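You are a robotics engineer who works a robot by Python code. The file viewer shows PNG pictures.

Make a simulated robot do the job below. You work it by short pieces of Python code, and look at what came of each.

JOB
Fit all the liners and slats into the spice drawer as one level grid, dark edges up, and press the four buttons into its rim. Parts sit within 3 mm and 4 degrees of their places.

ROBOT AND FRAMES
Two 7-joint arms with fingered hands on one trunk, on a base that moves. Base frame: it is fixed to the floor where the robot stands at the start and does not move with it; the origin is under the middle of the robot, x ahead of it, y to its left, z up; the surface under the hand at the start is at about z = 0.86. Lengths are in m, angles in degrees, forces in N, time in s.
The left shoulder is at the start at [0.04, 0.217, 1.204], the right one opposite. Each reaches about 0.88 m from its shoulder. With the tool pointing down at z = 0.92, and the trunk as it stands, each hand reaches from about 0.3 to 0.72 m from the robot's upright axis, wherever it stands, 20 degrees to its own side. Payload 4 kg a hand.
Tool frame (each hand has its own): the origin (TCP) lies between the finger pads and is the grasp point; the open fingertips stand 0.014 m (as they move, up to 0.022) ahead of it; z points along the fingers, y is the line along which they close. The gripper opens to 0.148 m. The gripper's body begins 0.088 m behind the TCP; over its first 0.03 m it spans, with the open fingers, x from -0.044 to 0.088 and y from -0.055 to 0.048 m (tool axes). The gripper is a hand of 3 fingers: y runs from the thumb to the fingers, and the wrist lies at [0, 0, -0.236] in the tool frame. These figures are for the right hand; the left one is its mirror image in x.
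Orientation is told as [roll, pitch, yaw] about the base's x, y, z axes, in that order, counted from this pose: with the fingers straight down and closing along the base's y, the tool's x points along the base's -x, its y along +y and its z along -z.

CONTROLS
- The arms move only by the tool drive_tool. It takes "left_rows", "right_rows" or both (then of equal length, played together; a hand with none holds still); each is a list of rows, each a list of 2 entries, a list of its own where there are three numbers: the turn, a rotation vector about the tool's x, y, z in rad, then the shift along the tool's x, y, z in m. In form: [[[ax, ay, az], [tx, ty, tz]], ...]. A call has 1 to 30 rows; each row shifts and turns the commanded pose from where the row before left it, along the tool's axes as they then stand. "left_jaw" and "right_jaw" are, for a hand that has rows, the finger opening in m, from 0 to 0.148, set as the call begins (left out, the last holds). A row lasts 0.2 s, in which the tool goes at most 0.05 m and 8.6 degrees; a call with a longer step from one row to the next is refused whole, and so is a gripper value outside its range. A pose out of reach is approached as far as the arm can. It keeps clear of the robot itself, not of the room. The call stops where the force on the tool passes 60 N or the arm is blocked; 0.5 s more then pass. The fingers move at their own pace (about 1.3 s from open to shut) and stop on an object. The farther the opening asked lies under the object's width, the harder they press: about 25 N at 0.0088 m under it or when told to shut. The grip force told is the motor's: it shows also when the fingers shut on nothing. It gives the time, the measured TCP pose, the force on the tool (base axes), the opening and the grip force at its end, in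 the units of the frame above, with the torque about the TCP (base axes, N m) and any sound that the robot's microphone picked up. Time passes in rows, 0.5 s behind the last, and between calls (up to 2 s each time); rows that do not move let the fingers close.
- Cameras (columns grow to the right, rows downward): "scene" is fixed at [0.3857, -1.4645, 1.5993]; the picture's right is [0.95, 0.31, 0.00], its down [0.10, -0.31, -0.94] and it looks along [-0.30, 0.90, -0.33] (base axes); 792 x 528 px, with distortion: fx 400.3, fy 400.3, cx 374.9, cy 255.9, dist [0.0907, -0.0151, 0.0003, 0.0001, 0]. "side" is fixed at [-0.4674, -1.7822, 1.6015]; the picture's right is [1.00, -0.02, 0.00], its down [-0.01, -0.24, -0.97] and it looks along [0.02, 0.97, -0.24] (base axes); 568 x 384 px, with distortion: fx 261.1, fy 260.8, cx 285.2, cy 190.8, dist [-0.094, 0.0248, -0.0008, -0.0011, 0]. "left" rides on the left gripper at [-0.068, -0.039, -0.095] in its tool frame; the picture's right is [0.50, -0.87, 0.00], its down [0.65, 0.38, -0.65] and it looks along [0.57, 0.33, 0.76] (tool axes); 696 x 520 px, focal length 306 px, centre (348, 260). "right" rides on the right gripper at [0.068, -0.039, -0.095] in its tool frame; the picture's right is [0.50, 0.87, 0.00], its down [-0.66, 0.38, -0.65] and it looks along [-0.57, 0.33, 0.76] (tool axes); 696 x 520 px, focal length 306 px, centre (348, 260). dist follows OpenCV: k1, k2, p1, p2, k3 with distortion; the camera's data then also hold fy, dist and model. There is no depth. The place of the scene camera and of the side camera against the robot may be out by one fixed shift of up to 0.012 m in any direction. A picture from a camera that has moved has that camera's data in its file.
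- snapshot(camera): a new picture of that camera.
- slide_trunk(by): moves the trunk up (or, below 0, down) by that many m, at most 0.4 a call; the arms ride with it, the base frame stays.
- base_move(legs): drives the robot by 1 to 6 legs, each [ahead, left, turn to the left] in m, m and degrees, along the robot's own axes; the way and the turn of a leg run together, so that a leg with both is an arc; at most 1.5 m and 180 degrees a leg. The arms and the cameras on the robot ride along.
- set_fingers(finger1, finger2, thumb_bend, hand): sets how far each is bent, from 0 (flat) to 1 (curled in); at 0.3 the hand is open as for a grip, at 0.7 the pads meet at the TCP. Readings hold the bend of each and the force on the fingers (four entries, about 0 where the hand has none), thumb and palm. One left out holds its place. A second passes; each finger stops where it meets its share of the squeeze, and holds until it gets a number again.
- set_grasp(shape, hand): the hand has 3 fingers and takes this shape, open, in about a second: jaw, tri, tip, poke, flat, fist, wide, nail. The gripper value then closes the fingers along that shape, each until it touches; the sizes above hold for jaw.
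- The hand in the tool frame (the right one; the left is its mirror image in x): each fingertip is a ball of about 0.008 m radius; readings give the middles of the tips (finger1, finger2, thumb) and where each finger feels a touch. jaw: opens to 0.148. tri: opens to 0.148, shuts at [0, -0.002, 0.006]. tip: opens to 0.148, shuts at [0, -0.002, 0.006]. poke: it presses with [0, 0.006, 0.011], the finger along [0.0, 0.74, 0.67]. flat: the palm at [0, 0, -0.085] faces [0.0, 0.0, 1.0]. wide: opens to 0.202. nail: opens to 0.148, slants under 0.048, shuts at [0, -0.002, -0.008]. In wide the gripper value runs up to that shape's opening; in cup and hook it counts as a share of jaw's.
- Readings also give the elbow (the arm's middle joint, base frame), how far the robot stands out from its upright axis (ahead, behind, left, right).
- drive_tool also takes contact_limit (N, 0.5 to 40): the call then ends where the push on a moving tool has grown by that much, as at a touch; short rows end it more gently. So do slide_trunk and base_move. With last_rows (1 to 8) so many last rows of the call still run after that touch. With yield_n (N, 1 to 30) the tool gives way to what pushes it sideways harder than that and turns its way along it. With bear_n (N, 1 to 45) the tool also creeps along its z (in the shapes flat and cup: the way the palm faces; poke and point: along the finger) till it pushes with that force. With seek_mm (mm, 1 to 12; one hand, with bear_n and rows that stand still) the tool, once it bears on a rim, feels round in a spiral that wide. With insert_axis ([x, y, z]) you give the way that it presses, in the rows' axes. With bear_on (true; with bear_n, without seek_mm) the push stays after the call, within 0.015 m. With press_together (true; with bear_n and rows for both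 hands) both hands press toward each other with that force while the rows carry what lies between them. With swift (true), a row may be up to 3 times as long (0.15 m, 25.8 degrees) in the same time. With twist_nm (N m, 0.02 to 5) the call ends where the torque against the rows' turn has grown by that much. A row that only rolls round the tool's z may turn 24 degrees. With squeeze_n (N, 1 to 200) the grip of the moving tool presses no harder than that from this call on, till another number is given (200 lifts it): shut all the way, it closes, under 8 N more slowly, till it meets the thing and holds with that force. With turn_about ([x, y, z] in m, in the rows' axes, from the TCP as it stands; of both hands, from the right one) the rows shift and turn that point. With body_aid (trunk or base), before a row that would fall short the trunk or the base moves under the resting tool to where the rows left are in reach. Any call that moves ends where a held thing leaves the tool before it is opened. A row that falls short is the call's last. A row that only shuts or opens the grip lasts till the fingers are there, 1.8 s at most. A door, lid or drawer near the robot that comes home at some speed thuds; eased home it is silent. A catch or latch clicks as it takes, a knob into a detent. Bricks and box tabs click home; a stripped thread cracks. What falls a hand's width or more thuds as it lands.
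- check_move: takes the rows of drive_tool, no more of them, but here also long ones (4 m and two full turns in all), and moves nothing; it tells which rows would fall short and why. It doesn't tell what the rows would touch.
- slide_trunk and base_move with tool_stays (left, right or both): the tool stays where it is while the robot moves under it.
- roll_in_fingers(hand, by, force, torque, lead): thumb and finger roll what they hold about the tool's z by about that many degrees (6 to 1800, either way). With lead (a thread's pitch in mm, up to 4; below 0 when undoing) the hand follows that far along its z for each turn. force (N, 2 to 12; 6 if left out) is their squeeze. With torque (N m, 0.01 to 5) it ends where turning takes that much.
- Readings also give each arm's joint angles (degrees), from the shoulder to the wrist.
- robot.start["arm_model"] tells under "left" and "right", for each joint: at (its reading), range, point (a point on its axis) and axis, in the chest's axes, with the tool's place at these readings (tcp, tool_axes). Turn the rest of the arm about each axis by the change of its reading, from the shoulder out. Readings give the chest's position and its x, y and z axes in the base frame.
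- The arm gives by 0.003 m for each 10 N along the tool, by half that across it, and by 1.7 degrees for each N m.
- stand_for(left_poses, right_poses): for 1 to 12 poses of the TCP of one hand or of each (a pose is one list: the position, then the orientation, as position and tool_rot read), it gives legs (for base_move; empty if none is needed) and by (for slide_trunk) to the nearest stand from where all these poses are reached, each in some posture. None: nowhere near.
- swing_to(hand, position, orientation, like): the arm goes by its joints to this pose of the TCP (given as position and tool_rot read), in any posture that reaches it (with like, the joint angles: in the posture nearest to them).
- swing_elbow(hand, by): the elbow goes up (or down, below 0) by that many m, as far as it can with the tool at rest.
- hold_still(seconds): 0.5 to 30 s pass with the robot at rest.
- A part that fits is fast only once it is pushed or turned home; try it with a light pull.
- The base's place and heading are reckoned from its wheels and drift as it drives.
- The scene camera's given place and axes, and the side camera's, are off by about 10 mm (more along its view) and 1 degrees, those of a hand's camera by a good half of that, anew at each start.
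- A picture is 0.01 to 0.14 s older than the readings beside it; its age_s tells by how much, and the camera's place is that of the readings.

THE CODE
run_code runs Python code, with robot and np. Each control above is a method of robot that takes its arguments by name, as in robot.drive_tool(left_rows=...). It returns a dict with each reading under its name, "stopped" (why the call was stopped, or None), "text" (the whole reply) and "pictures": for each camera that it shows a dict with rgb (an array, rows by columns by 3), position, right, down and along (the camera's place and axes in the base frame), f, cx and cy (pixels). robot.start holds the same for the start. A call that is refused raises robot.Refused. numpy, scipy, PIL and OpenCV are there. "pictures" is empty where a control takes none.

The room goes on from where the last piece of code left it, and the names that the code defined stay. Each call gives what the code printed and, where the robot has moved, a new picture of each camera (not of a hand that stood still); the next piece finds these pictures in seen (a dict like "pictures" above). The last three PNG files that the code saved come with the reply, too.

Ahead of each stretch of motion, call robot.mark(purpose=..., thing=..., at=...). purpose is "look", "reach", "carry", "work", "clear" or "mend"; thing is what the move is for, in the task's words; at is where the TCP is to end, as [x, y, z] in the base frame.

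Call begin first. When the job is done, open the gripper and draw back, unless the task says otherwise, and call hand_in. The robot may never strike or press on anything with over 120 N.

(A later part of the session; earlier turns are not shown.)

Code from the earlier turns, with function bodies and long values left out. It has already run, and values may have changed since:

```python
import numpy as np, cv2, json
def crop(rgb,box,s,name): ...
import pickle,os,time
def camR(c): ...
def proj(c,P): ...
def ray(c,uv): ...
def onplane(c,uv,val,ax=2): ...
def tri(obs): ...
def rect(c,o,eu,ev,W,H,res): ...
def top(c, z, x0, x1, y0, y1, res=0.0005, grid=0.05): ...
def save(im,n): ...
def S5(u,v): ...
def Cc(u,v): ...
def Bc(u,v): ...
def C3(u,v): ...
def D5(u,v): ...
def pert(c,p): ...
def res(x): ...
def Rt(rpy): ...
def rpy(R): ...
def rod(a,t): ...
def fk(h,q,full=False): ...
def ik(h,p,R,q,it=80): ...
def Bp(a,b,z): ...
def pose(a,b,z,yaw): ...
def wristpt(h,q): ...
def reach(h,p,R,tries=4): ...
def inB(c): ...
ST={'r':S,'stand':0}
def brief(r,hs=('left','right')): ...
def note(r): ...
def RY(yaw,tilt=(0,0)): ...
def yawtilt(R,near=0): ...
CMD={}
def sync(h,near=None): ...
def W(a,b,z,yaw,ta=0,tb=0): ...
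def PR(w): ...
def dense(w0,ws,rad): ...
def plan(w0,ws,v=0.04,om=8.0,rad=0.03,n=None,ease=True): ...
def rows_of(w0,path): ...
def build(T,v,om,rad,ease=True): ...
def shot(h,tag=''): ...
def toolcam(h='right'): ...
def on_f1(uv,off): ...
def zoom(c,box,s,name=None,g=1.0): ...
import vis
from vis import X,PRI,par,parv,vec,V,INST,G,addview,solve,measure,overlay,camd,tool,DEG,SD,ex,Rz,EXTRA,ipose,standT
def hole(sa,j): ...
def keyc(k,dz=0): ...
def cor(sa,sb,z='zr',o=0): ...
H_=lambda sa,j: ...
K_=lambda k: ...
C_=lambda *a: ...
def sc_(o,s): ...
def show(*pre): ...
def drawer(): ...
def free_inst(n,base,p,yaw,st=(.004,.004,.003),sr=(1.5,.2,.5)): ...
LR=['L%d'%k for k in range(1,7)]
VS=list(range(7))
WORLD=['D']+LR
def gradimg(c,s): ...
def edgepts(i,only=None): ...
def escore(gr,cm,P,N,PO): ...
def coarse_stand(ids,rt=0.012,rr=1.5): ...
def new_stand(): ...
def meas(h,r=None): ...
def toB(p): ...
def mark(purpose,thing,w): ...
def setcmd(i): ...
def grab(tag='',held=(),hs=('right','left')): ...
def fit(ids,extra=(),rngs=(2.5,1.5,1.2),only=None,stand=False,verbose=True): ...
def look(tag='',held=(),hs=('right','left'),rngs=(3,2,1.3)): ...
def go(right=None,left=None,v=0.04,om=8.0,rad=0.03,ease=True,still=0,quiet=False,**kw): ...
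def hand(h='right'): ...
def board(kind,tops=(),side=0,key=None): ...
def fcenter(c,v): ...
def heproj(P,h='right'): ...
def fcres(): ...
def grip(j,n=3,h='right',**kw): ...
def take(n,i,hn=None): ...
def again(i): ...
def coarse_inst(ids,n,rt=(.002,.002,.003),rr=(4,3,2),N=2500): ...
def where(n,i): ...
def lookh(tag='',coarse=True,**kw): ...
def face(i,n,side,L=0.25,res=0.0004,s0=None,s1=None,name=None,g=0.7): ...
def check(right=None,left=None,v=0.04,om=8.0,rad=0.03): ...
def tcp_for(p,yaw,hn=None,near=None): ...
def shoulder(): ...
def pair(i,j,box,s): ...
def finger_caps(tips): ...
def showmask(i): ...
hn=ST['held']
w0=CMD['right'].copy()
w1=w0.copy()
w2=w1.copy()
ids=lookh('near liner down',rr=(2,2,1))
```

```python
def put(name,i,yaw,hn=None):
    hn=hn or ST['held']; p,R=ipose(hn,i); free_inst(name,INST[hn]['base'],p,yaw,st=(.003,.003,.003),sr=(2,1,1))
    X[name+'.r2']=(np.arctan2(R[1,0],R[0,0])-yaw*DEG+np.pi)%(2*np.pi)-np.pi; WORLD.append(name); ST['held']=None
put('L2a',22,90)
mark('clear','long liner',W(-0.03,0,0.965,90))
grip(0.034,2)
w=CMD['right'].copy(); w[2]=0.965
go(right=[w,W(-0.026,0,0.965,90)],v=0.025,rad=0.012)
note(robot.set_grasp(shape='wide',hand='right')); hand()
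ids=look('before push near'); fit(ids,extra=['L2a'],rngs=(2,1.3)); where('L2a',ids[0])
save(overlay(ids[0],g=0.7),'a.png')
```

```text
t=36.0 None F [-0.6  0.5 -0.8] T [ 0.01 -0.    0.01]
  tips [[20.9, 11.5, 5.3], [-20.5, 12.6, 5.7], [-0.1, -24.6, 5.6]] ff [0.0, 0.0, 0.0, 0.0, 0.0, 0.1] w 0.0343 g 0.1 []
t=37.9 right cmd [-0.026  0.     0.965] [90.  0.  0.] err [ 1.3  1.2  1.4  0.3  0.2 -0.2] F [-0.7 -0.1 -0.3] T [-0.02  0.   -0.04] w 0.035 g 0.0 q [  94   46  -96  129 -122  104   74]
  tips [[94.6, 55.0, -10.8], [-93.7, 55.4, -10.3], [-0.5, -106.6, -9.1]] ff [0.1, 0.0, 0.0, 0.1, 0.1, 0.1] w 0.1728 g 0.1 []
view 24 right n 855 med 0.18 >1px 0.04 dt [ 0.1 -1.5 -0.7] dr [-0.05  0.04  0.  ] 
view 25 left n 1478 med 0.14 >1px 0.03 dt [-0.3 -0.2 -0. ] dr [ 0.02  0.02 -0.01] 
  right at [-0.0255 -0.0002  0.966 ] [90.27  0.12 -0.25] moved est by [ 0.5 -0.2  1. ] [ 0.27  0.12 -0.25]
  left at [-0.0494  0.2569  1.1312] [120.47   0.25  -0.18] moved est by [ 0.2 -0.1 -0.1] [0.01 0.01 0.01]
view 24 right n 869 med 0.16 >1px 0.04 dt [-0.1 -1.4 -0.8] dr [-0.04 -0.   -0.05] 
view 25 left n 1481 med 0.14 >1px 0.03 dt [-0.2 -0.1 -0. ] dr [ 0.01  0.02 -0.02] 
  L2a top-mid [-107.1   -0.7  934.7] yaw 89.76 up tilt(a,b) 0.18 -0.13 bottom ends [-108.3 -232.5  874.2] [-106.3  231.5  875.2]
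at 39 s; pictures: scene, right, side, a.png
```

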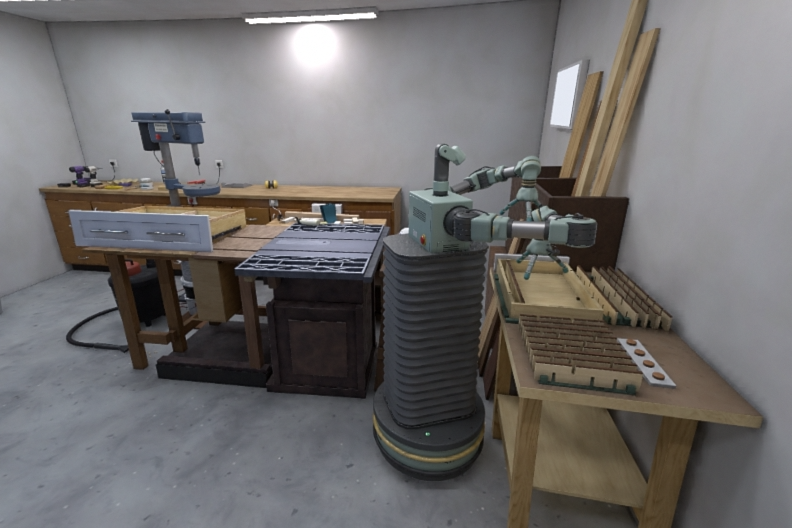

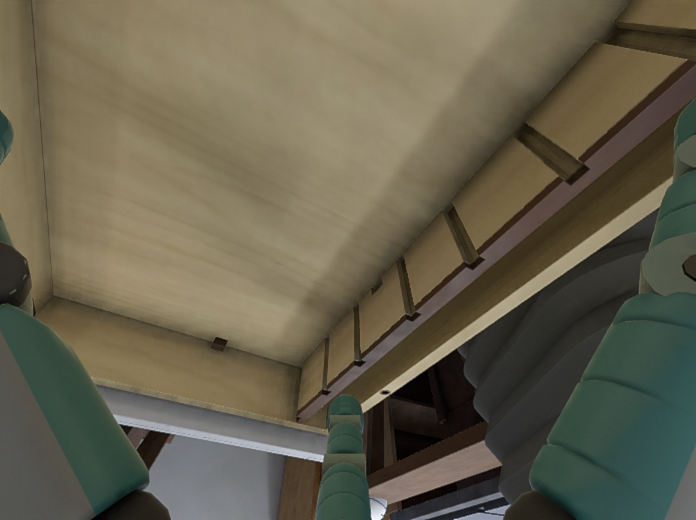

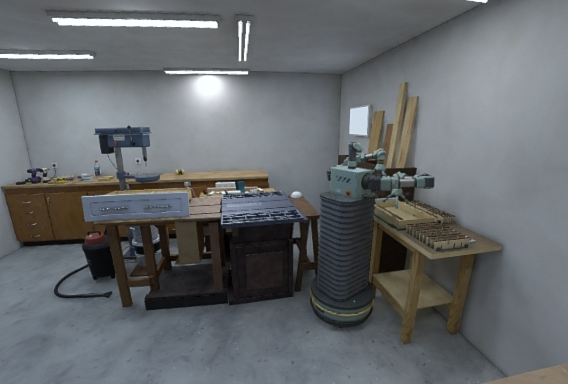

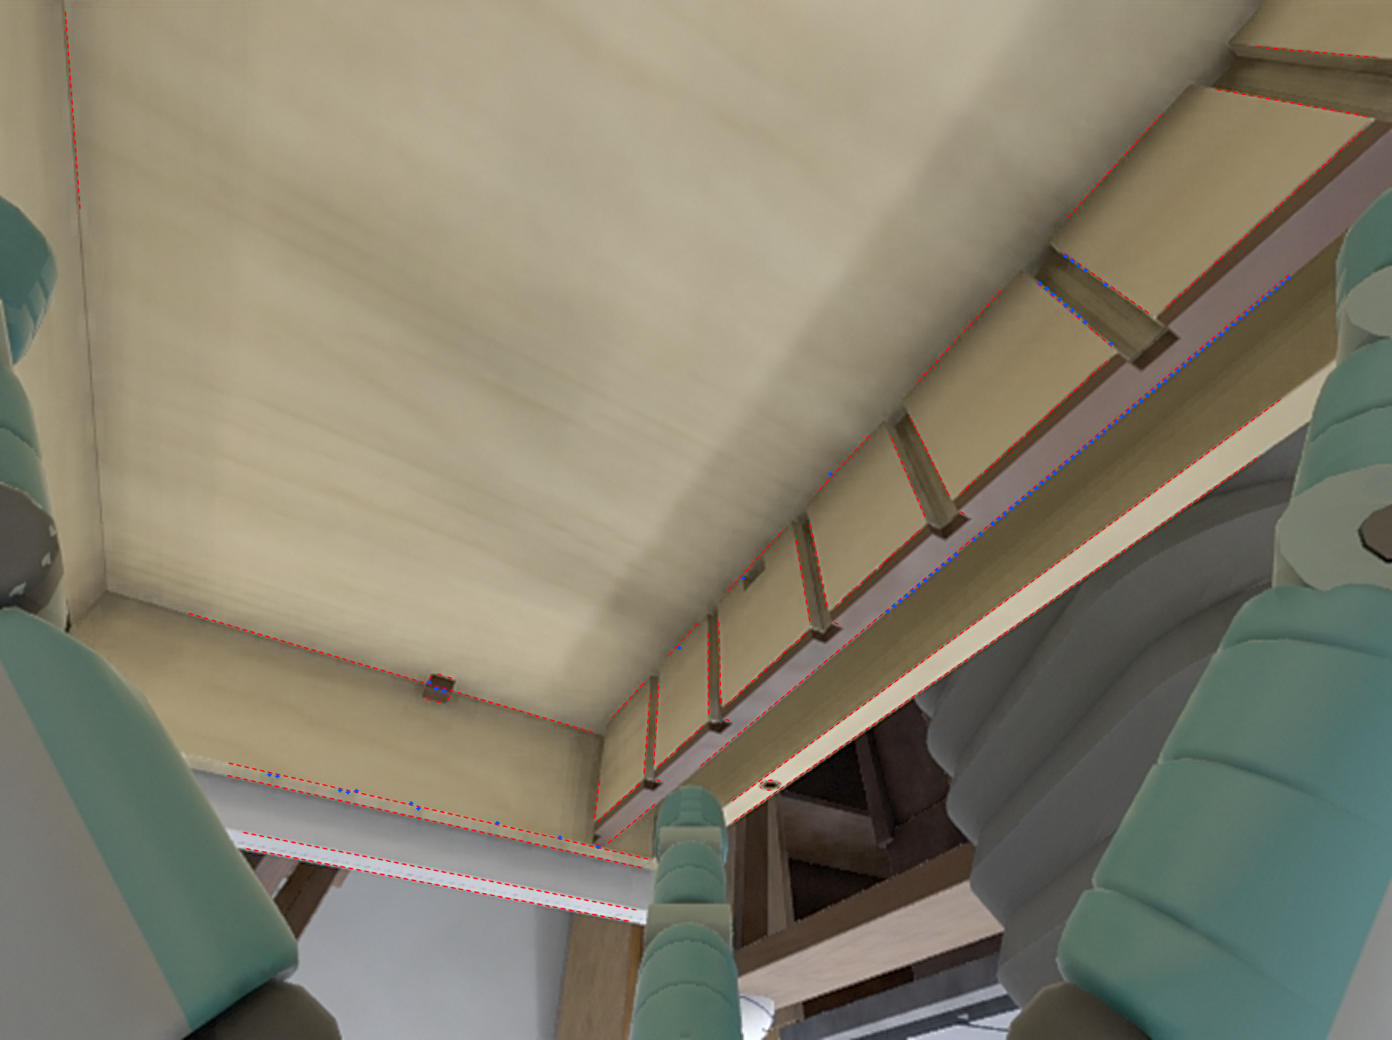

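```python
mark('work','long liner',W(-0.066,0,0.877,90))
go(right=[W(-0.028,0,0.877,90),W(-0.034,0,0.877,90)],v=0.02,rad=0.006); hand()
go(right=W(-0.0675,0,0.877,90),v=0.003,contact_limit=5,still=2); hand()
p,R=meas('right'); print(p)
X['L2a.t0']=-0.134; X['L2a.r2']=0
WORLD.remove('L2a'); free_inst('L2b','L2',[-0.134,-0.0003,0.935],90); WORLD.append('L2b')
ids=grab('pushed near'); fit(ids,only=['D']+[n for n in WORLD if n in LR]); coarse_inst(ids,'L2b',rt=(.001,.003,.001),rr=(4,.3,1)); fit(ids,extra=['L2b'],rngs=(2,1.3)); where('L2b',ids[0]); setcmd(ids[0])
save(overlay(ids[0],g=0.7),'a.png'); save(overlay(ids[1],(200,80,400,420),3),'b.png')
```

```text
t=40.8 right cmd [-0.034  0.     0.877] [90.  0.  0.] err [ 0.7  1.7 -1.  -0.1 -0.  -0.1] F [-0.  -0.3 -0.5] T [-0.01  0.01  0.02] w 0.1998 g 0.0 q [  83   45 -100  127 -133   97   80]
  tips [[96.0, 55.1, -11.5], [-95.6, 54.7, -11.8], [0.0, -108.0, -12.9]] ff [0.0, 0.0, 0.1, 0.0, 0.0, 0.0] w 0.1998 g 0.0 []
t=45.0 right cmd [-0.0675  0.      0.877 ] [90.  0.  0.] err [ 3.2  1.  -2.  -0.   0.2 -0.1] F [ 4.8  0.4 -1.3] T [ 0.11 -0.03  0.12] w 0.1996 g 0.1 q [  82   44 -100  133 -136   99   86]
  STOP: stopped in row 16 (right hand): the force on the tool changed by as much as was asked; the commanded pose now lies on the row's line, as far along as the tool got
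   ["stopped in row 16 (right hand): the force on the tool changed by as much as was asked; the commanded pose now lies on the row's line, as far along as the tool got"]
  tips [[96.0, 55.7, -11.3], [-95.5, 54.8, -12.4], [0.0, -108.0, -12.9]] ff [2.9, 1.4, 0.0, 0.0, 0.0, 0.0] w 0.1996 g 0.1 [('right_touch', [[0.1006, 0.0629, -0.0076], [-0.0996, 0.0644, -0.0091], None])]
[-0.0643  0.001   0.875 ]
view 26 right n 125 med 0.08 >1px 0.00 dt [ 0.2 -0.1  0. ] dr [ 0.01  0.06 -0.01] 
view 27 left n 1324 med 0.13 >1px 0.01 dt [-0.2 -0.1  0. ] dr [ 0.02  0.02 -0.02] 
  coarse L2b [-0.  -0.3 -0.3] [0.55 0.04 0.09] score 0.71
view 26 right n 394 med 0.15 >1px 0.04 dt [ 0.  -0.7 -0. ] dr [0.04 0.02 0.  ] 
view 27 left n 1453 med 0.13 >1px 0.02 dt [-0.2 -0.1 -0. ] dr [ 0.02  0.02 -0.02] 
  L2b top-mid [-134.1   -0.9  934.4] yaw 89.95 up tilt(a,b) 0.67 -0.12 bottom ends [-135.  -232.8  874. ] [-134.6  231.2  874.9]
  right at [-0.0645 -0.0005  0.8757] [89.97  0.12 -0.01] moved est by [-0.2 -1.4  0.7] [ 0.02 -0.05  0.07]
at 45 s; pictures: scene, right, side, a.png, b.png
```

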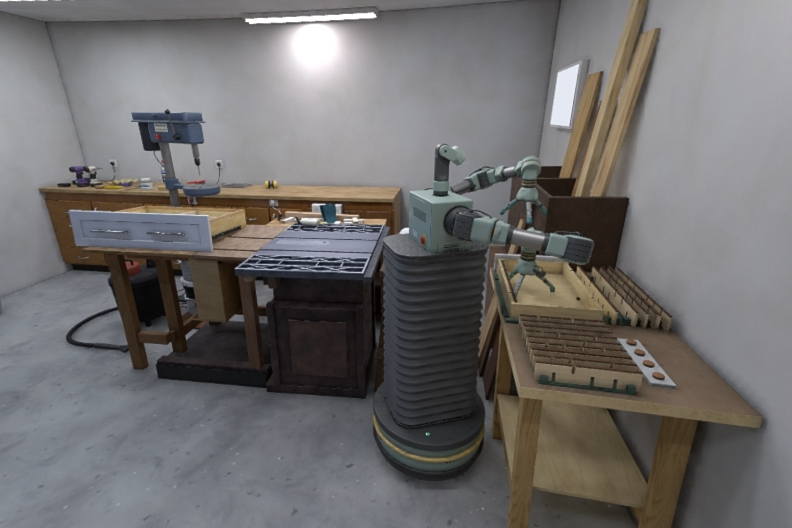

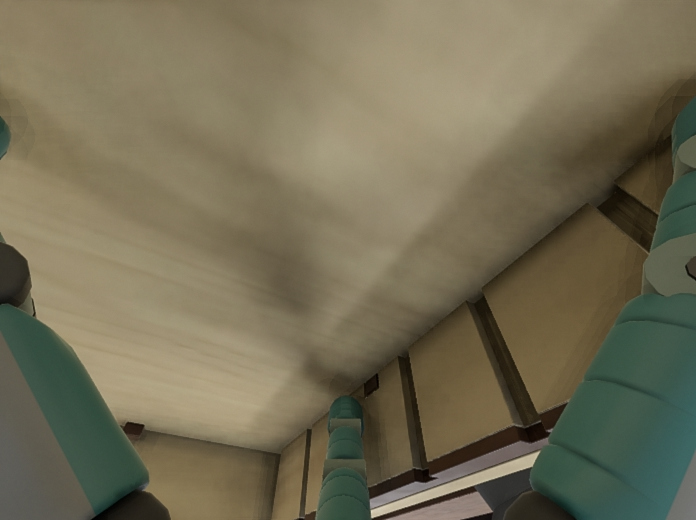

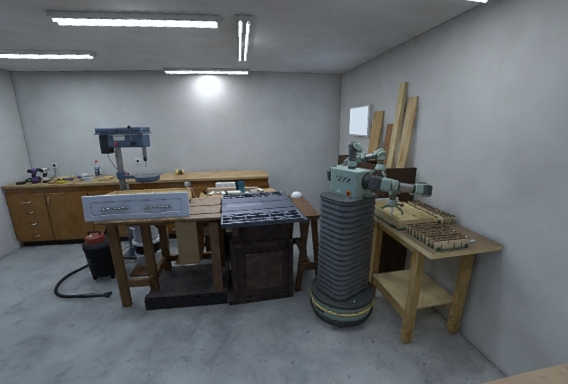

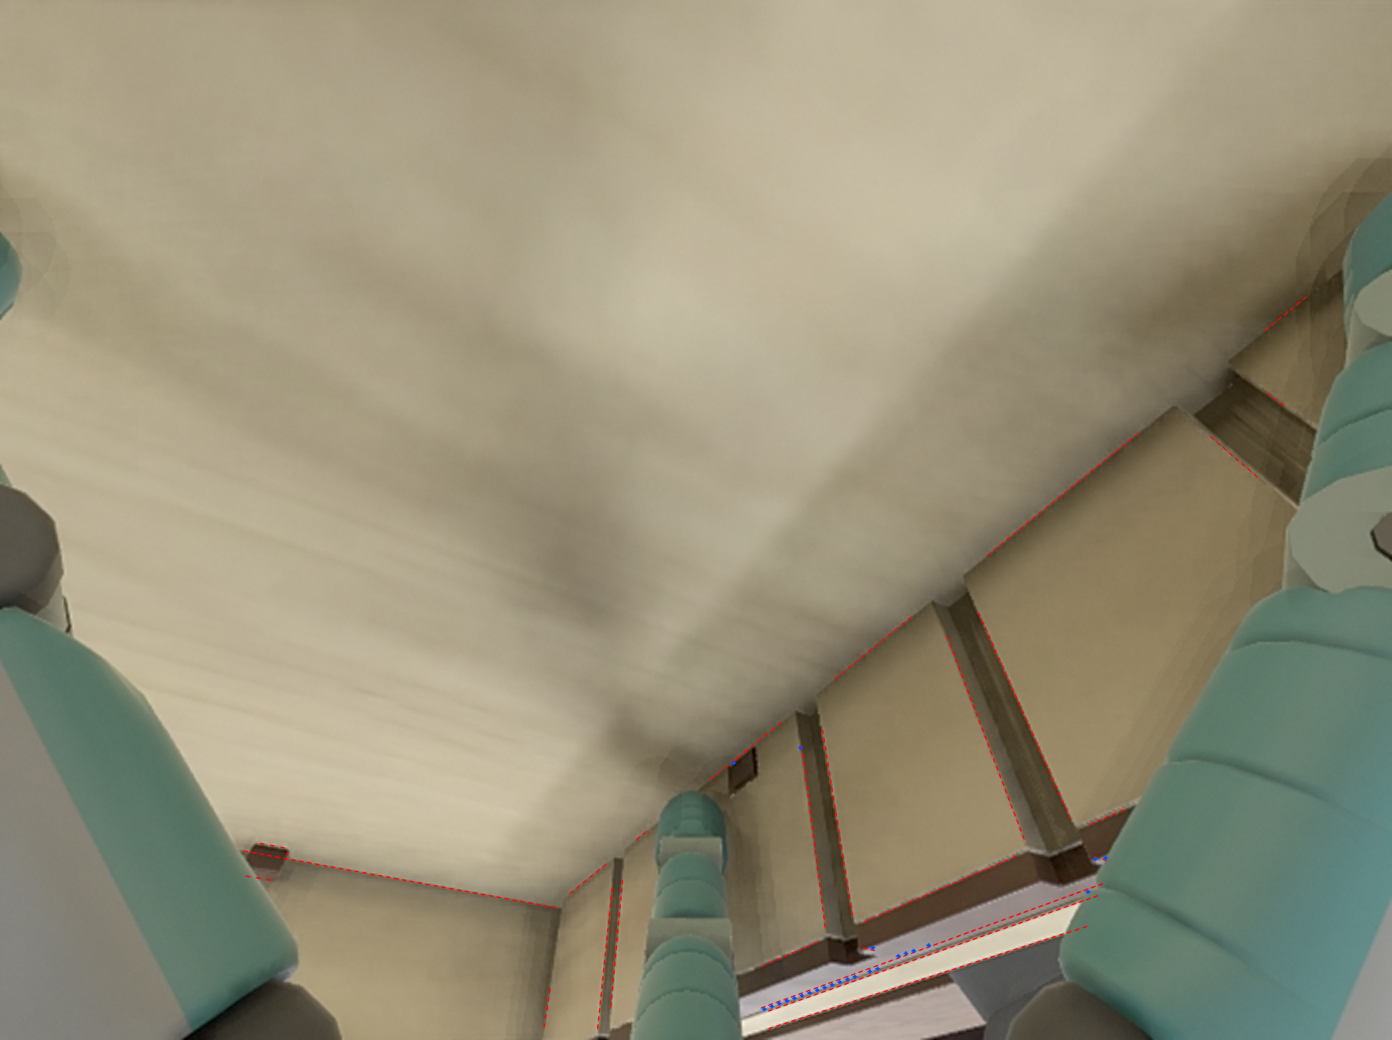

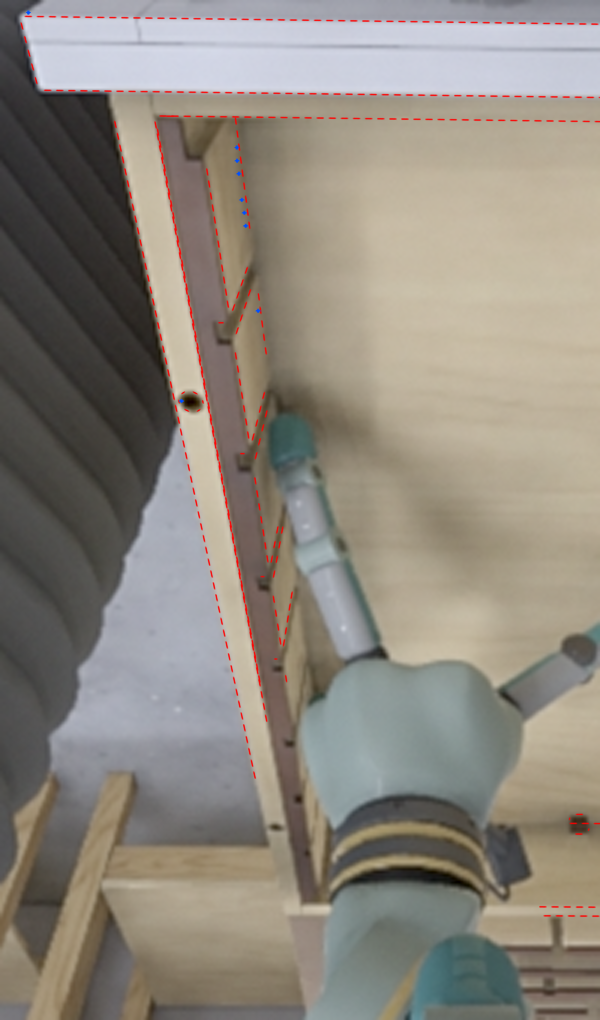

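```python
mark('clear','long liner',W(-0.04,0,0.98,90))
go(right=[W(-0.055,0,0.879,90),W(-0.05,0,0.93,90),W(-0.03,0,0.985,95)],v=0.03,rad=0.012)
wq=W(0.215,0.0,1.03,270)
mark('reach','second long liner',W(0.330,0.004,0.929,270))
check(right=wq)
go(right=wq,right_jaw=0.030); hand()
ids=look('toward L5'); fit(ids,extra=['L2b'],rngs=(1.5,1.2)); where('L2b',ids[0])
r=note(robot.base_move(legs=[[0,0,22]],tool_stays='both')); new_stand(); print(r['stopped'],r['robot x, y, heading'],r['right_joint angles'],r['left_joint angles']); hand()
for h in CMD: sync(h)
ids=look('turned 2'); print(shoulder())
```

```text
t=46.7 right cmd [-0.03   0.     0.985] [95.  0.  0.] err [-1.6  0.9 -1.5 -0.1 -0.1  0.1] F [-0.   0.6  0.7] T [-0.01 -0.01  0.  ] w 0.1993 g 0.1 q [  96   46  -94  130 -120  107   70]
every row is in reach
t=51.9 right cmd [0.215 0.    1.03 ] [270.   0.   0.] err [-1.9  0.8 -1.  -0.3  0.1  0. ] F [-0.2  0.5 -0.3] T [0.01 0.01 0.03] w 0.0297 g 0.0 q [ 109   35 -116   70 -101   99 -155]
  tips [[20.1, 10.9, 6.7], [-20.1, 12.1, 6.0], [-0.3, -22.9, 5.8]] ff [0.0, 0.0, 0.0, 0.1, 0.0, 0.0] w 0.0297 g 0.0 []
view 28 right n 942 med 0.20 >1px 0.04 dt [ 0.9 -0.5 -0.4] dr [-0.   -0.03  0.03] 
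view 29 left n 1499 med 0.14 >1px 0.03 dt [-0.3 -0.1 -0.1] dr [ 0.02 -0.   -0.01] 
  right at [ 0.2135 -0.0006  1.0291] [269.66   0.    -0.03] moved est by [-1.5 -0.6 -0.9] [-0.34  0.   -0.03]
  left at [-0.0493  0.2569  1.1311] [120.46   0.27  -0.2 ] moved est by [ 0.1 -0.1 -0.1] [-0.01  0.01 -0.02]
view 28 right n 918 med 0.19 >1px 0.01 dt [ 0.9 -0.5 -0.4] dr [-0.01 -0.04  0.02] 
view 29 left n 1490 med 0.13 >1px 0.02 dt [-0.3 -0.1  0. ] dr [ 0.02  0.01 -0.02] 
  L2b top-mid [-133.8   -0.2  936.5] yaw 89.91 up tilt(a,b) 1.00 -0.07 bottom ends [-135.2 -232.1  876.3] [-134.5  231.9  876.8]
None [0.0623, 0.1789, 53.9] [124.3, 70.2, -124.4, 91.8, -113.1, 106.4, -148.1] [105.4, -8.2, -79.6, 70.0, -124.5, 128.3, 18.1]
  tips [[20.1, 10.9, 6.7], [-20.1, 12.1, 6.0], [-0.3, -22.9, 5.8]] ff [0.0, 0.0, 0.0, 0.0, 0.0, 0.0] w 0.0297 g 0.1 []
coarse stand [0. 2. 0.] 0.5 0.686779243611506
view 30 right n 936 med 0.17 >1px 0.04 dt [ 0.   0.1 -0.3] dr [-0.06  0.02  0.06] 
view 31 left n 1529 med 0.14 >1px 0.02 dt [-0.  -0.1 -0.1] dr [ 0.04 -0.03 -0.06] 
  right at [ 0.214  -0.0062  1.029 ] [269.27   0.02  -0.04] moved est by [ 0.8  3.8 -0.7] [ 0.41 -0.06 -0.07]
  left at [-0.0472  0.2535  1.1309] [120.1    0.21  -0.12] moved est by [-2.7  2.7 -1.9] [ 0.54 -0.13 -0.06]
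[-0.2693 -0.1159  1.201 ]
at 55 s; pictures: scene, right, left, side
```

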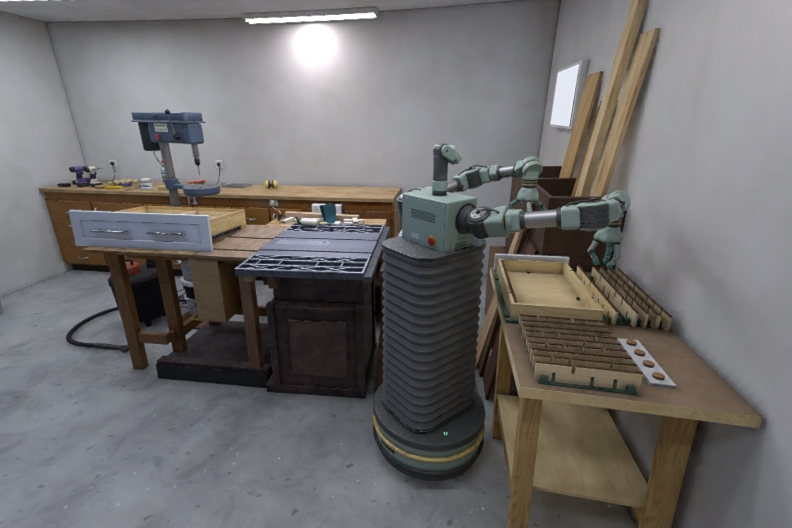

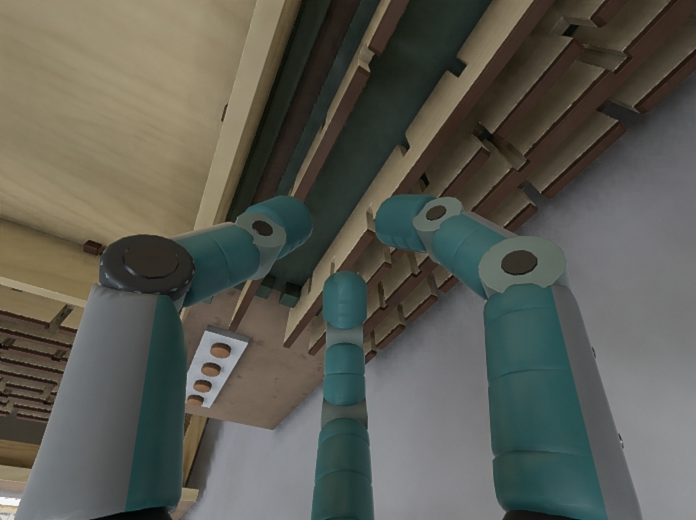

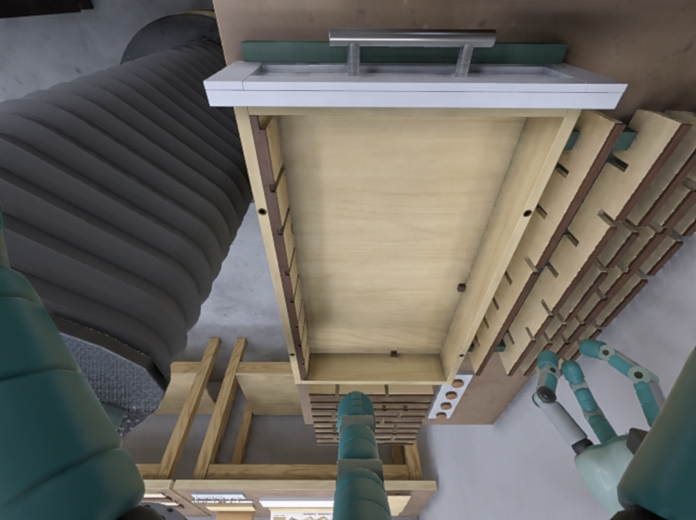

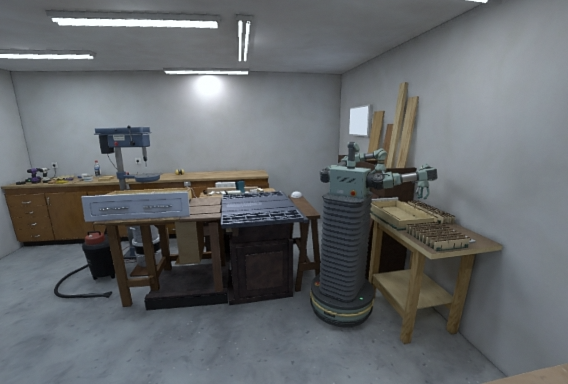

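```python
def seat(n,sz=.0002,sr=0.5):
    f=lambda n=n:np.array([(X[n+'.t2']-X['zf']-X['H'])/sz]); f.inst=n; EXTRA.append(f)
    PRI[n+'.r1']=(0,0.03*DEG); PRI[n+'.r0']=(0,sr*DEG); X[n+'.r1']=0; X[n+'.t2']=X['zf']+X['H']
seat('L2b',sr=0.3); seat('L2a',sr=0.1); X['L2b.r0']=0
par('H',.06,.0001,True)
def ba(vs,rngs=(1.5,1.2),verbose=False,fixed=('zrack',)):
    for rg in rngs:
        for i in vs: measure(i,rg)
        solve(vs,lambda k:k not in fixed,it=2,verbose=verbose and rg==rngs[-1],pts=False)
t=time.time(); ba(VS,verbose=True); print(time.time()-t)
show('z','H','n','g','rb','Ll','t','ch','W'); show('right','left'); show('L2b','L5','L3','L1.')
setcmd(30); setcmd(31)
save(overlay(30,g=0.6),'a.png')
```

```text
view 0 right n 689 med 0.09 >1px 0.00 dt [ 0.7  0.1 -0. ] dr [ 0.   -0.03 -0.03] 
view 1 left n 221 med 0.11 >1px 0.00 dt [-0.6 -0.1  0.2] dr [0.01 0.02 0.01] 
view 2 right n 1295 med 0.10 >1px 0.00 dt [-0.2 -0.9  0.6] dr [0.   0.03 0.  ] 
view 3 left n 425 med 0.24 >1px 0.08 dt [ 0.4  1.  -0.3] dr [0.04 0.02 0.  ] 
view 4 right n 1399 med 0.14 >1px 0.00 dt [-0.9 -0.5  0.3] dr [ 0.   -0.04  0.  ] 
view 5 left n 1545 med 0.12 >1px 0.01 dt [ 1.1 -0.1  0.2] dr [-0.01 -0.04  0.02] 
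view 6 right n 1217 med 0.13 >1px 0.00 dt [-0.4  0.6 -0.8] dr [-0.03  0.    0.03] 
view 8 right n 1210 med 0.14 >1px 0.00 dt [-0.4  1.3  0.8] dr [-0.01 -0.03  0.05] 
view 9 left n 1575 med 0.12 >1px 0.01 dt [-0.1  0.2 -0. ] dr [-0.    0.02  0.  ] 
view 10 right n 1315 med 0.14 >1px 0.01 dt [ 0.1 -0.3 -0.6] dr [-0.    0.01 -0.02] 
view 11 left n 1413 med 0.13 >1px 0.01 dt [-0.1  0.1 -0. ] dr [0.   0.   0.01] 
view 16 right n 1238 med 0.19 >1px 0.02 dt [ 1.1 -0.1  0.4] dr [ 0.01 -0.04 -0.07] 
view 17 left n 1297 med 0.13 >1px 0.01 dt [-0.1  0.  -0.1] dr [ 0.01 -0.    0.01] 
view 18 right n 412 med 0.15 >1px 0.00 dt [-0.3 -0.1  0.6] dr [-0.01  0.   -0.09] 
view 19 left n 1458 med 0.13 >1px 0.02 dt [-0.1  0.1  0. ] dr [0.01 0.   0.  ] 
view 20 right n 501 med 0.24 >1px 0.00 dt [ 0.7 -0.6  0.5] dr [ 0.02  0.04 -0.01] 
view 21 left n 1429 med 0.13 >1px 0.02 dt [-0.1  0.  -0.1] dr [0.01 0.01 0.  ] 
view 22 right n 602 med 0.23 >1px 0.00 dt [-0.5  0.  -0.5] dr [0.01 0.01 0.02] 
view 23 left n 1445 med 0.13 >1px 0.02 dt [-0.1  0.   0.1] dr [0.01 0.01 0.  ] 
view 24 right n 603 med 0.13 >1px 0.01 dt [-0.2 -0.4 -0.7] dr [-0.05  0.01 -0.02] 
view 25 left n 1410 med 0.11 >1px 0.02 dt [-0.2  0.1  0. ] dr [0.   0.02 0.  ] 
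view 28 right n 940 med 0.15 >1px 0.00 dt [ 0.5 -0.3 -0.3] dr [ 0.02 -0.03  0.06] 
view 29 left n 1499 med 0.12 >1px 0.02 dt [-0.2  0.1 -0. ] dr [ 0.01 -0.01  0.  ] 
view 30 right n 946 med 0.13 >1px 0.01 dt [-0.3  0.  -0.2] dr [-0.05  0.01  0.07] 
view 31 left n 1512 med 0.12 >1px 0.01 dt [ 0.3 -0.  -0.1] dr [ 0.02 -0.03 -0.06] 
20.343313217163086
Wa=139.88(0.08)  Wb=239.75(0.14)  tw=11.95(0.03)  zf=875.49(0.14)  zr=935.87(0.13)  twb=12.13(0.09)  H=60.05(0.09)  ts=7.97(0.02)  tl=12.15(0.03)  tbd=3.65(0.09)  Ll=463.74(0.29)  Lli=478.78(0.32)  nw=8.93(0.03)  nwb=8.75(0.05)  nws=11.09(0.11)  ndt=29.74(0.14)  ndb=30.96(0.13)  gd=5.14(0.09)  gw=9.07(0.03)  rb=12.92(0.53)  gb0=-175.79(0.13)  gb1=-119.87(0.09)  gb2=-67.94(0.07)  gb3=-7.99(0.06)  gb4=46.02(0.06)  gb5=111.94(0.09)  gb6=167.81(0.12)  ga0=-78.00(0.00)  ga1=-28.00(0.00)  ga2=22.00(0.00)  ga3=80.00(0.00)  tlb=11.50(0.18)  tsb=7.46(0.13)  zrack=929.00(0.00)  ch=0.30(0.10)  gws=9.15(0.08)
right.t0=1.93(0.26)  right.t1=1.32(0.19)  right.t2=-0.57(0.48)  right.r0=0.01(0.02)  right.r1=-0.02(0.03)  right.r2=0.18(0.06)  right.f=305505.30(47.78)  left.t0=5.14(0.36)  left.t1=8.34(0.40)  left.t2=3.05(0.52)  left.r0=-0.53(0.03)  left.r1=0.48(0.03)  left.r2=-0.14(0.06)  left.f=305477.68(48.62)
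L1.t0=200.15(0.12)  L1.t1=-0.07(0.08)  L1.t2=929.13(0.09)  L1.r0=-0.10(0.05)  L1.r1=-0.02(0.02)  L1.r2=0.01(0.01)  L3.t0=262.26(0.16)  L3.t1=-0.06(0.08)  L3.t2=928.94(0.09)  L3.r0=-0.02(0.05)  L3.r1=-0.02(0.02)  L3.r2=0.01(0.02)  L5.t0=324.28(0.20)  L5.t1=-0.12(0.08)  L5.t2=928.94(0.09)  L5.r0=-0.09(0.08)  L5.r1=0.00(0.02)  L5.r2=-0.00(0.02)  L2b.t0=-134.04(0.12)  L2b.t1=-0.08(0.34)  L2b.t2=935.63(0.24)  L2b.r0=-0.07(0.19)  L2b.r1=0.00(0.03)  L2b.r2=-0.08(0.03)
  right at [ 0.2138 -0.0064  1.0292] [269.38   0.03  -0.06] moved est by [-0.2 -0.2  0.2] [ 0.11  0.01 -0.01]
  left at [-0.0472  0.2529  1.131 ] [120.19   0.19  -0.14] moved est by [-0.  -0.5  0. ] [ 0.1  -0.02 -0.02]
at 55 s; pictures: a.png
```

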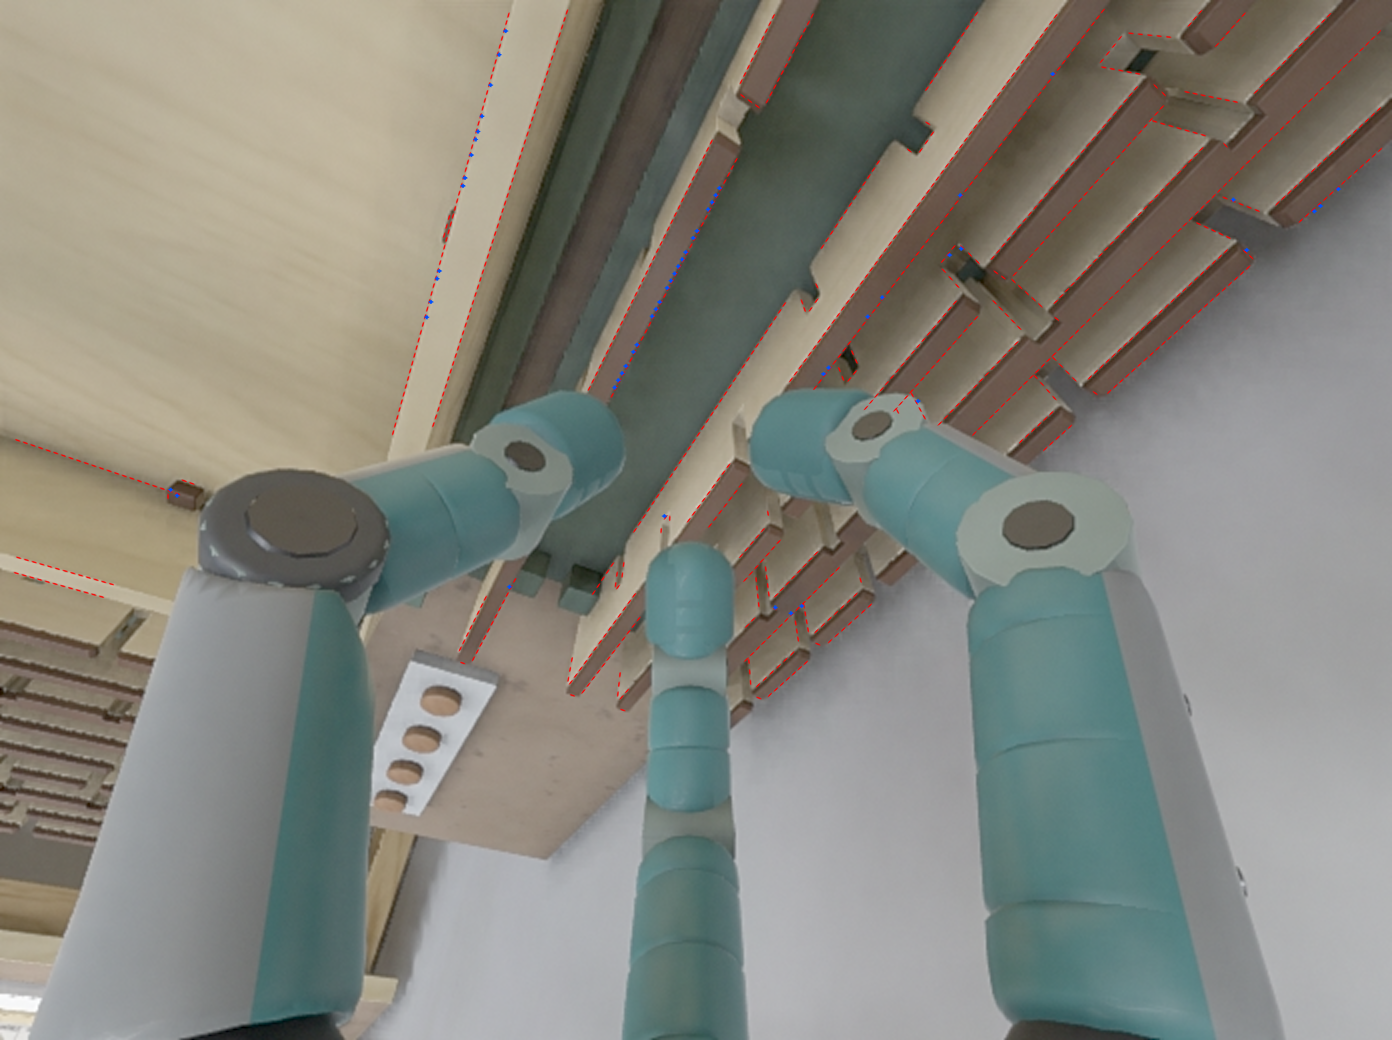

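```python
def gpose(n,yaw,s0=0.0,dy=-0.006,dz=-0.001):
    p,R=ipose(n,VS[-1]); Rw=RY(yaw); q=p+R[:,0]*s0-Rw[:,1]*dy
    return W(q[0],q[1],p[2]+dz,yaw)
def hover(g,pre=(),h=0.027,**kw):
    w=g.copy(); w[2]+=h; return go(right=list(pre)+[w],**kw)
def descend(g):
    m=g.copy(); m[2]+=0.014
    return go(right=[m,g],v=0.005,rad=0.004,contact_limit=5,still=1)
g=gpose('L5',270,0.003); print(g); mark('reach','second long liner',g)
hover(g,right_jaw=0.0265); hand()
ids=look('hover L5')
descend(g); hand()
ids=grab('down L5'); fit(ids,rngs=(3,2,1.3)); setcmd(ids[0])
save(overlay(ids[0],g=0.6),'a.png')
```

```text
[  0.3303   0.0029   0.9279 270.       0.       0.    ]
t=57.2 right cmd [0.3303 0.0029 0.9549] [270.   0.   0.] err [ 0.   1.5  0.5 -0.2  0.1 -0.1] F [ 0.2  0.4 -0.8] T [0.   0.03 0.01] w 0.0266 g 0.0 q [ 103   56 -121   51 -100   94 -169]
  tips [[17.7, 9.7, 5.7], [-18.6, 10.7, 6.5], [0.6, -21.1, 6.0]] ff [0.1, 0.0, 0.0, 0.0, 0.0, 0.0] w 0.0266 g 0.0 []
view 32 right n 831 med 0.23 >1px 0.02 dt [-0.2 -0.   1.5] dr [-0.03 -0.05 -0.07] 
view 33 left n 1527 med 0.11 >1px 0.01 dt [ 0.3 -0.  -0.1] dr [ 0.02 -0.05 -0.05] 
  right at [0.3305 0.0038 0.9552] [269.82  -0.03  -0.12] moved est by [0.3 0.9 0.3] [-0.18 -0.03 -0.12]
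  left at [-0.0472  0.2528  1.1311] [120.21   0.18  -0.19] moved est by [ 0.  -0.2  0.1] [ 0.02 -0.   -0.06]
t=60.0 right cmd [0.3303 0.0029 0.9279] [270.   0.   0.] err [-0.6 -0.1  0.4  0.3 -0.1  0.1] F [-0.2  0.8 -0.1] T [-0.01  0.01  0.  ] w 0.0266 g 0.0 q [  99   56 -120   51  -99   91 -169]
  tips [[17.7, 9.7, 5.7], [-18.6, 10.7, 6.5], [0.6, -21.1, 6.0]] ff [0.0, 0.1, 0.0, 0.1, 0.0, 0.0] w 0.0266 g 0.0 []
view 34 right n 697 med 0.27 >1px 0.08 dt [-0.8 -0.3 -0.1] dr [-0.08 -0.02 -0.05] 
view 35 left n 1505 med 0.12 >1px 0.01 dt [ 0.3 -0.1 -0.1] dr [ 0.02 -0.05 -0.05] 
  right at [0.3303 0.0013 0.9287] [270.25  -0.16   0.02] moved est by [ 0.1 -1.6  0.7] [ 0.25 -0.16  0.02]
at 60 s; pictures: scene, right, side, a.png
```

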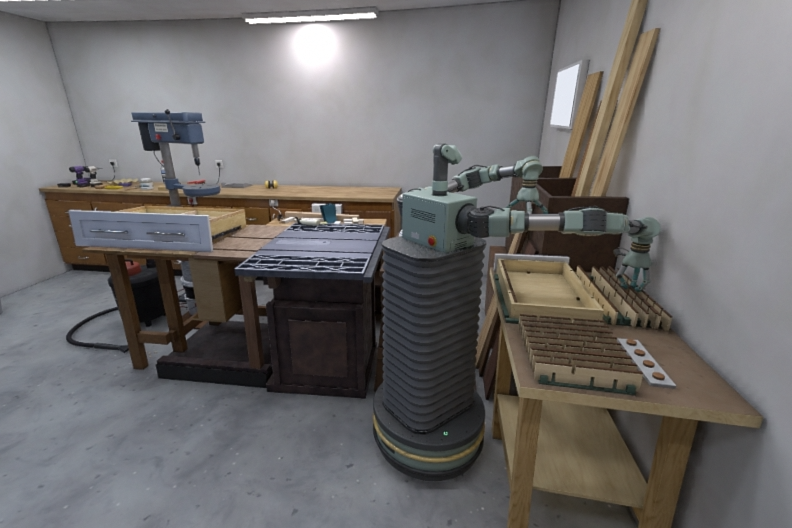

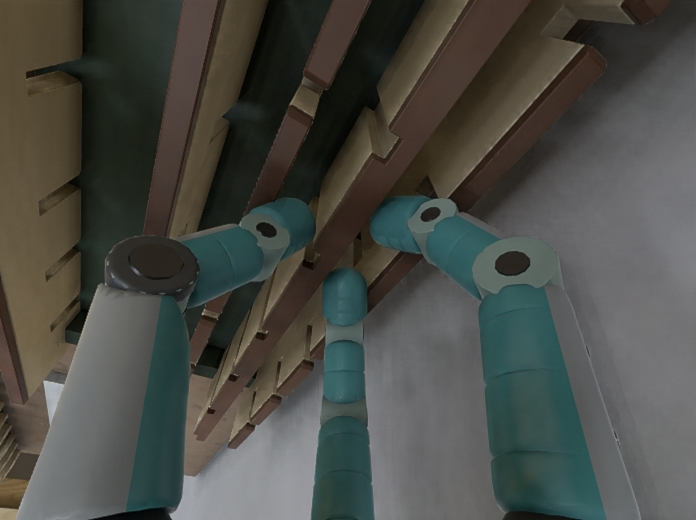

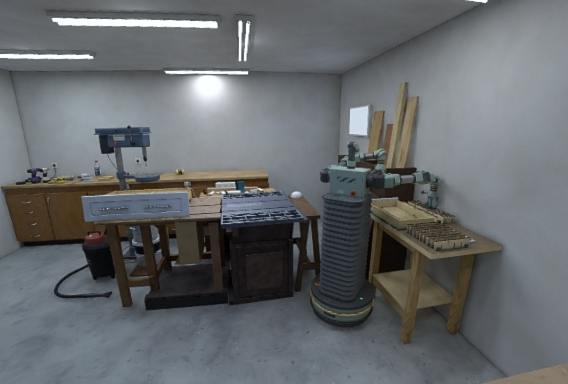

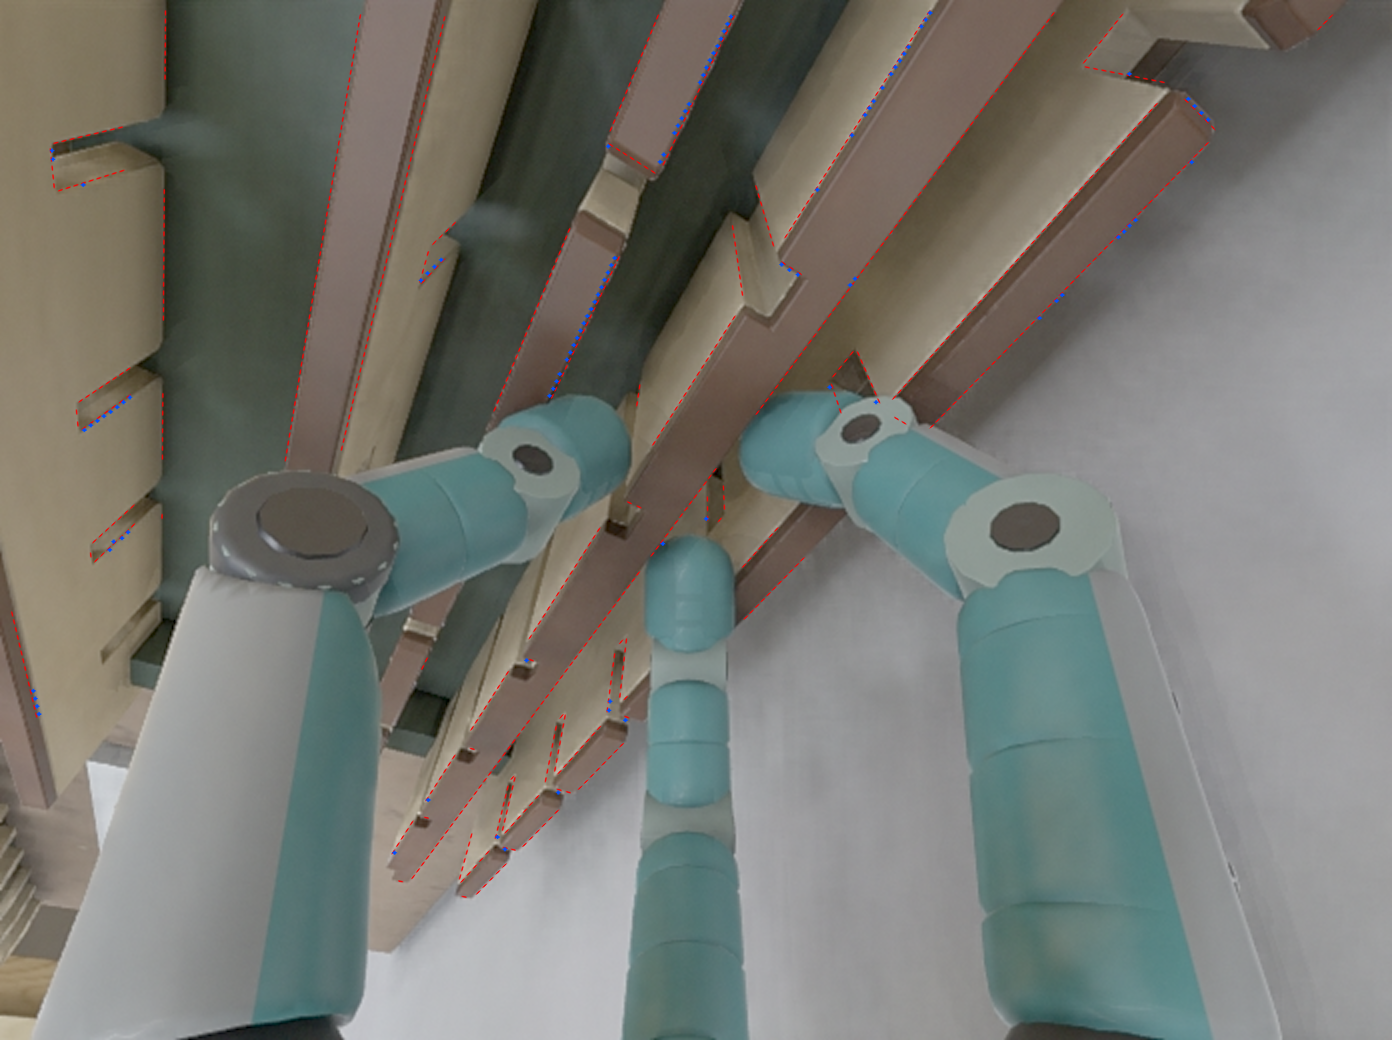

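```python
grip(0.0,3)
ids=grab('grip L5'); fit(ids,only=[n for n in WORLD if n!='L5'],rngs=(3,2,1.3),verbose=False); setcmd(ids[0])
hn=take('L5',ids[0]); show(hn+'.')
wh=tcp_for([0.107,0,1.012],90); mark('carry','second long liner',tcp_for([0.107,0,0.935],90))
w=CMD['right'].copy(); w[2]=0.955
go(right=w,v=0.010,ease=True)
up=CMD['right'].copy(); up[2]=1.025; ov=wh.copy(); ov[2]=1.025; ov[0]+=0.03
go(right=[up,ov,wh],v=0.025,rad=0.025); hand()
ids=lookh('hover far liner',rr=(5,4,3))
hn=ST['held']
save(overlay(ids[0],g=0.7),'a.png'); save(overlay(ids[1],(330,60,696,420),3),'b.png'); save(np.vstack([face(ids[1],hn,1),face(ids[0],hn,1)]),'c.png')
```

```text
t=61.4 None F [-0.4 -0.8 -0.3] T [-0.    0.05  0.03]
  tips [[3.7, 5.7, 3.9], [-8.3, 4.6, 2.7], [0.7, -17.6, 6.1]] ff [17.7, 0.1, 0.0, 0.0, 16.2, 0.1] w 0.0133 g 24.8 [('right_touch', [[0.0011, 0.0025, 0.0038], None, [0.0002, -0.0117, 0.0062]])]
  right at [0.3299 0.0019 0.9282] [270.29  -0.14  -0.06] moved est by [-0.4  0.6 -0.5] [ 0.04  0.02 -0.08]
L5h36.t0=-1.96(0.00)  L5h36.t1=-5.64(0.00)  L5h36.t2=-0.71(0.00)  L5h36.r0=0.00(0.00)  L5h36.r1=0.00(0.00)  L5h36.r2=0.00(0.00)
t=62.8 right cmd [0.3299 0.0019 0.955 ] [270.29  -0.14  -0.06] err [ 2.8  0.2 -0.3  0.   0.2  0.2] F [-0.3 -0.6 -1.9] T [0.01 0.01 0.01] w 0.0128 g 24.9 q [ 103   56 -121   52 -100   94 -170]
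t=66.7 right cmd [0.1126 0.002  1.0113] [270.29  -0.14   0.02] err [-0.3 -0.2  1.8  0.   0.1  0.3] F [-0.3  0.  -2. ] T [ 0.02 -0.01 -0.01] w 0.0128 g 24.2 q [ 125   75 -122  116 -116  107 -129]
  tips [[2.9, 6.4, 4.3], [-6.2, 4.6, 2.4], [-0.5, -16.4, 5.5]] ff [0.0, 0.1, 0.0, 0.1, 22.6, 0.0] w 0.0128 g 24.2 [('right_touch', [None, None, [0.0003, -0.0114, 0.0047]])]
view 38 right n 870 med 0.21 >1px 0.01 dt [ 0.  -0.2  0.6] dr [-0.02 -0.05  0.02] 
view 39 left n 1226 med 0.11 >1px 0.03 dt [ 0.2 -0.1 -0.1] dr [ 0.02 -0.06 -0.05] 
  right at [0.1125 0.001  1.0133] [270.26  -0.19   0.21] moved est by [-0.1 -1.   2. ] [-0.04 -0.05  0.19]
  left at [-0.0471  0.2527  1.1309] [120.19   0.18  -0.18] moved est by [ 0.1 -0.  -0.2] [-0.01 -0.01  0.01]
  coarse L5h38 [-0.2 -0.1 -1.1] [-1.37 -0.16 -2.31] score 0.78
view 38 right n 1089 med 0.21 >1px 0.00 dt [ 0.  -0.2  0.6] dr [-0.02 -0.05  0.01] 
view 39 left n 1376 med 0.11 >1px 0.02 dt [ 0.2 -0.1 -0.1] dr [ 0.01 -0.06 -0.04] 
  right at [0.1125 0.001  1.0133] [270.25  -0.19   0.22] moved est by [-0.  0.  0.] [-0.01 -0.    0.01]
L5h38.t0=-1.96(0.07)  L5h38.t1=-5.98(0.05)  L5h38.t2=-0.71(0.16)  L5h38.r0=-1.82(0.10)  L5h38.r1=-0.04(0.06)  L5h38.r2=-2.38(0.03)
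  L5h38 top-mid [ 106.6   -1.  1014. ] yaw 87.57 up tilt(a,b) -1.62 0.06 bottom ends [  98.5 -232.8  954. ] [118.1 230.8 954.1]
  pts {'right': 221, 'left': 192}
at 67 s; pictures: scene, right, side, a.png, b.png, c.png
```

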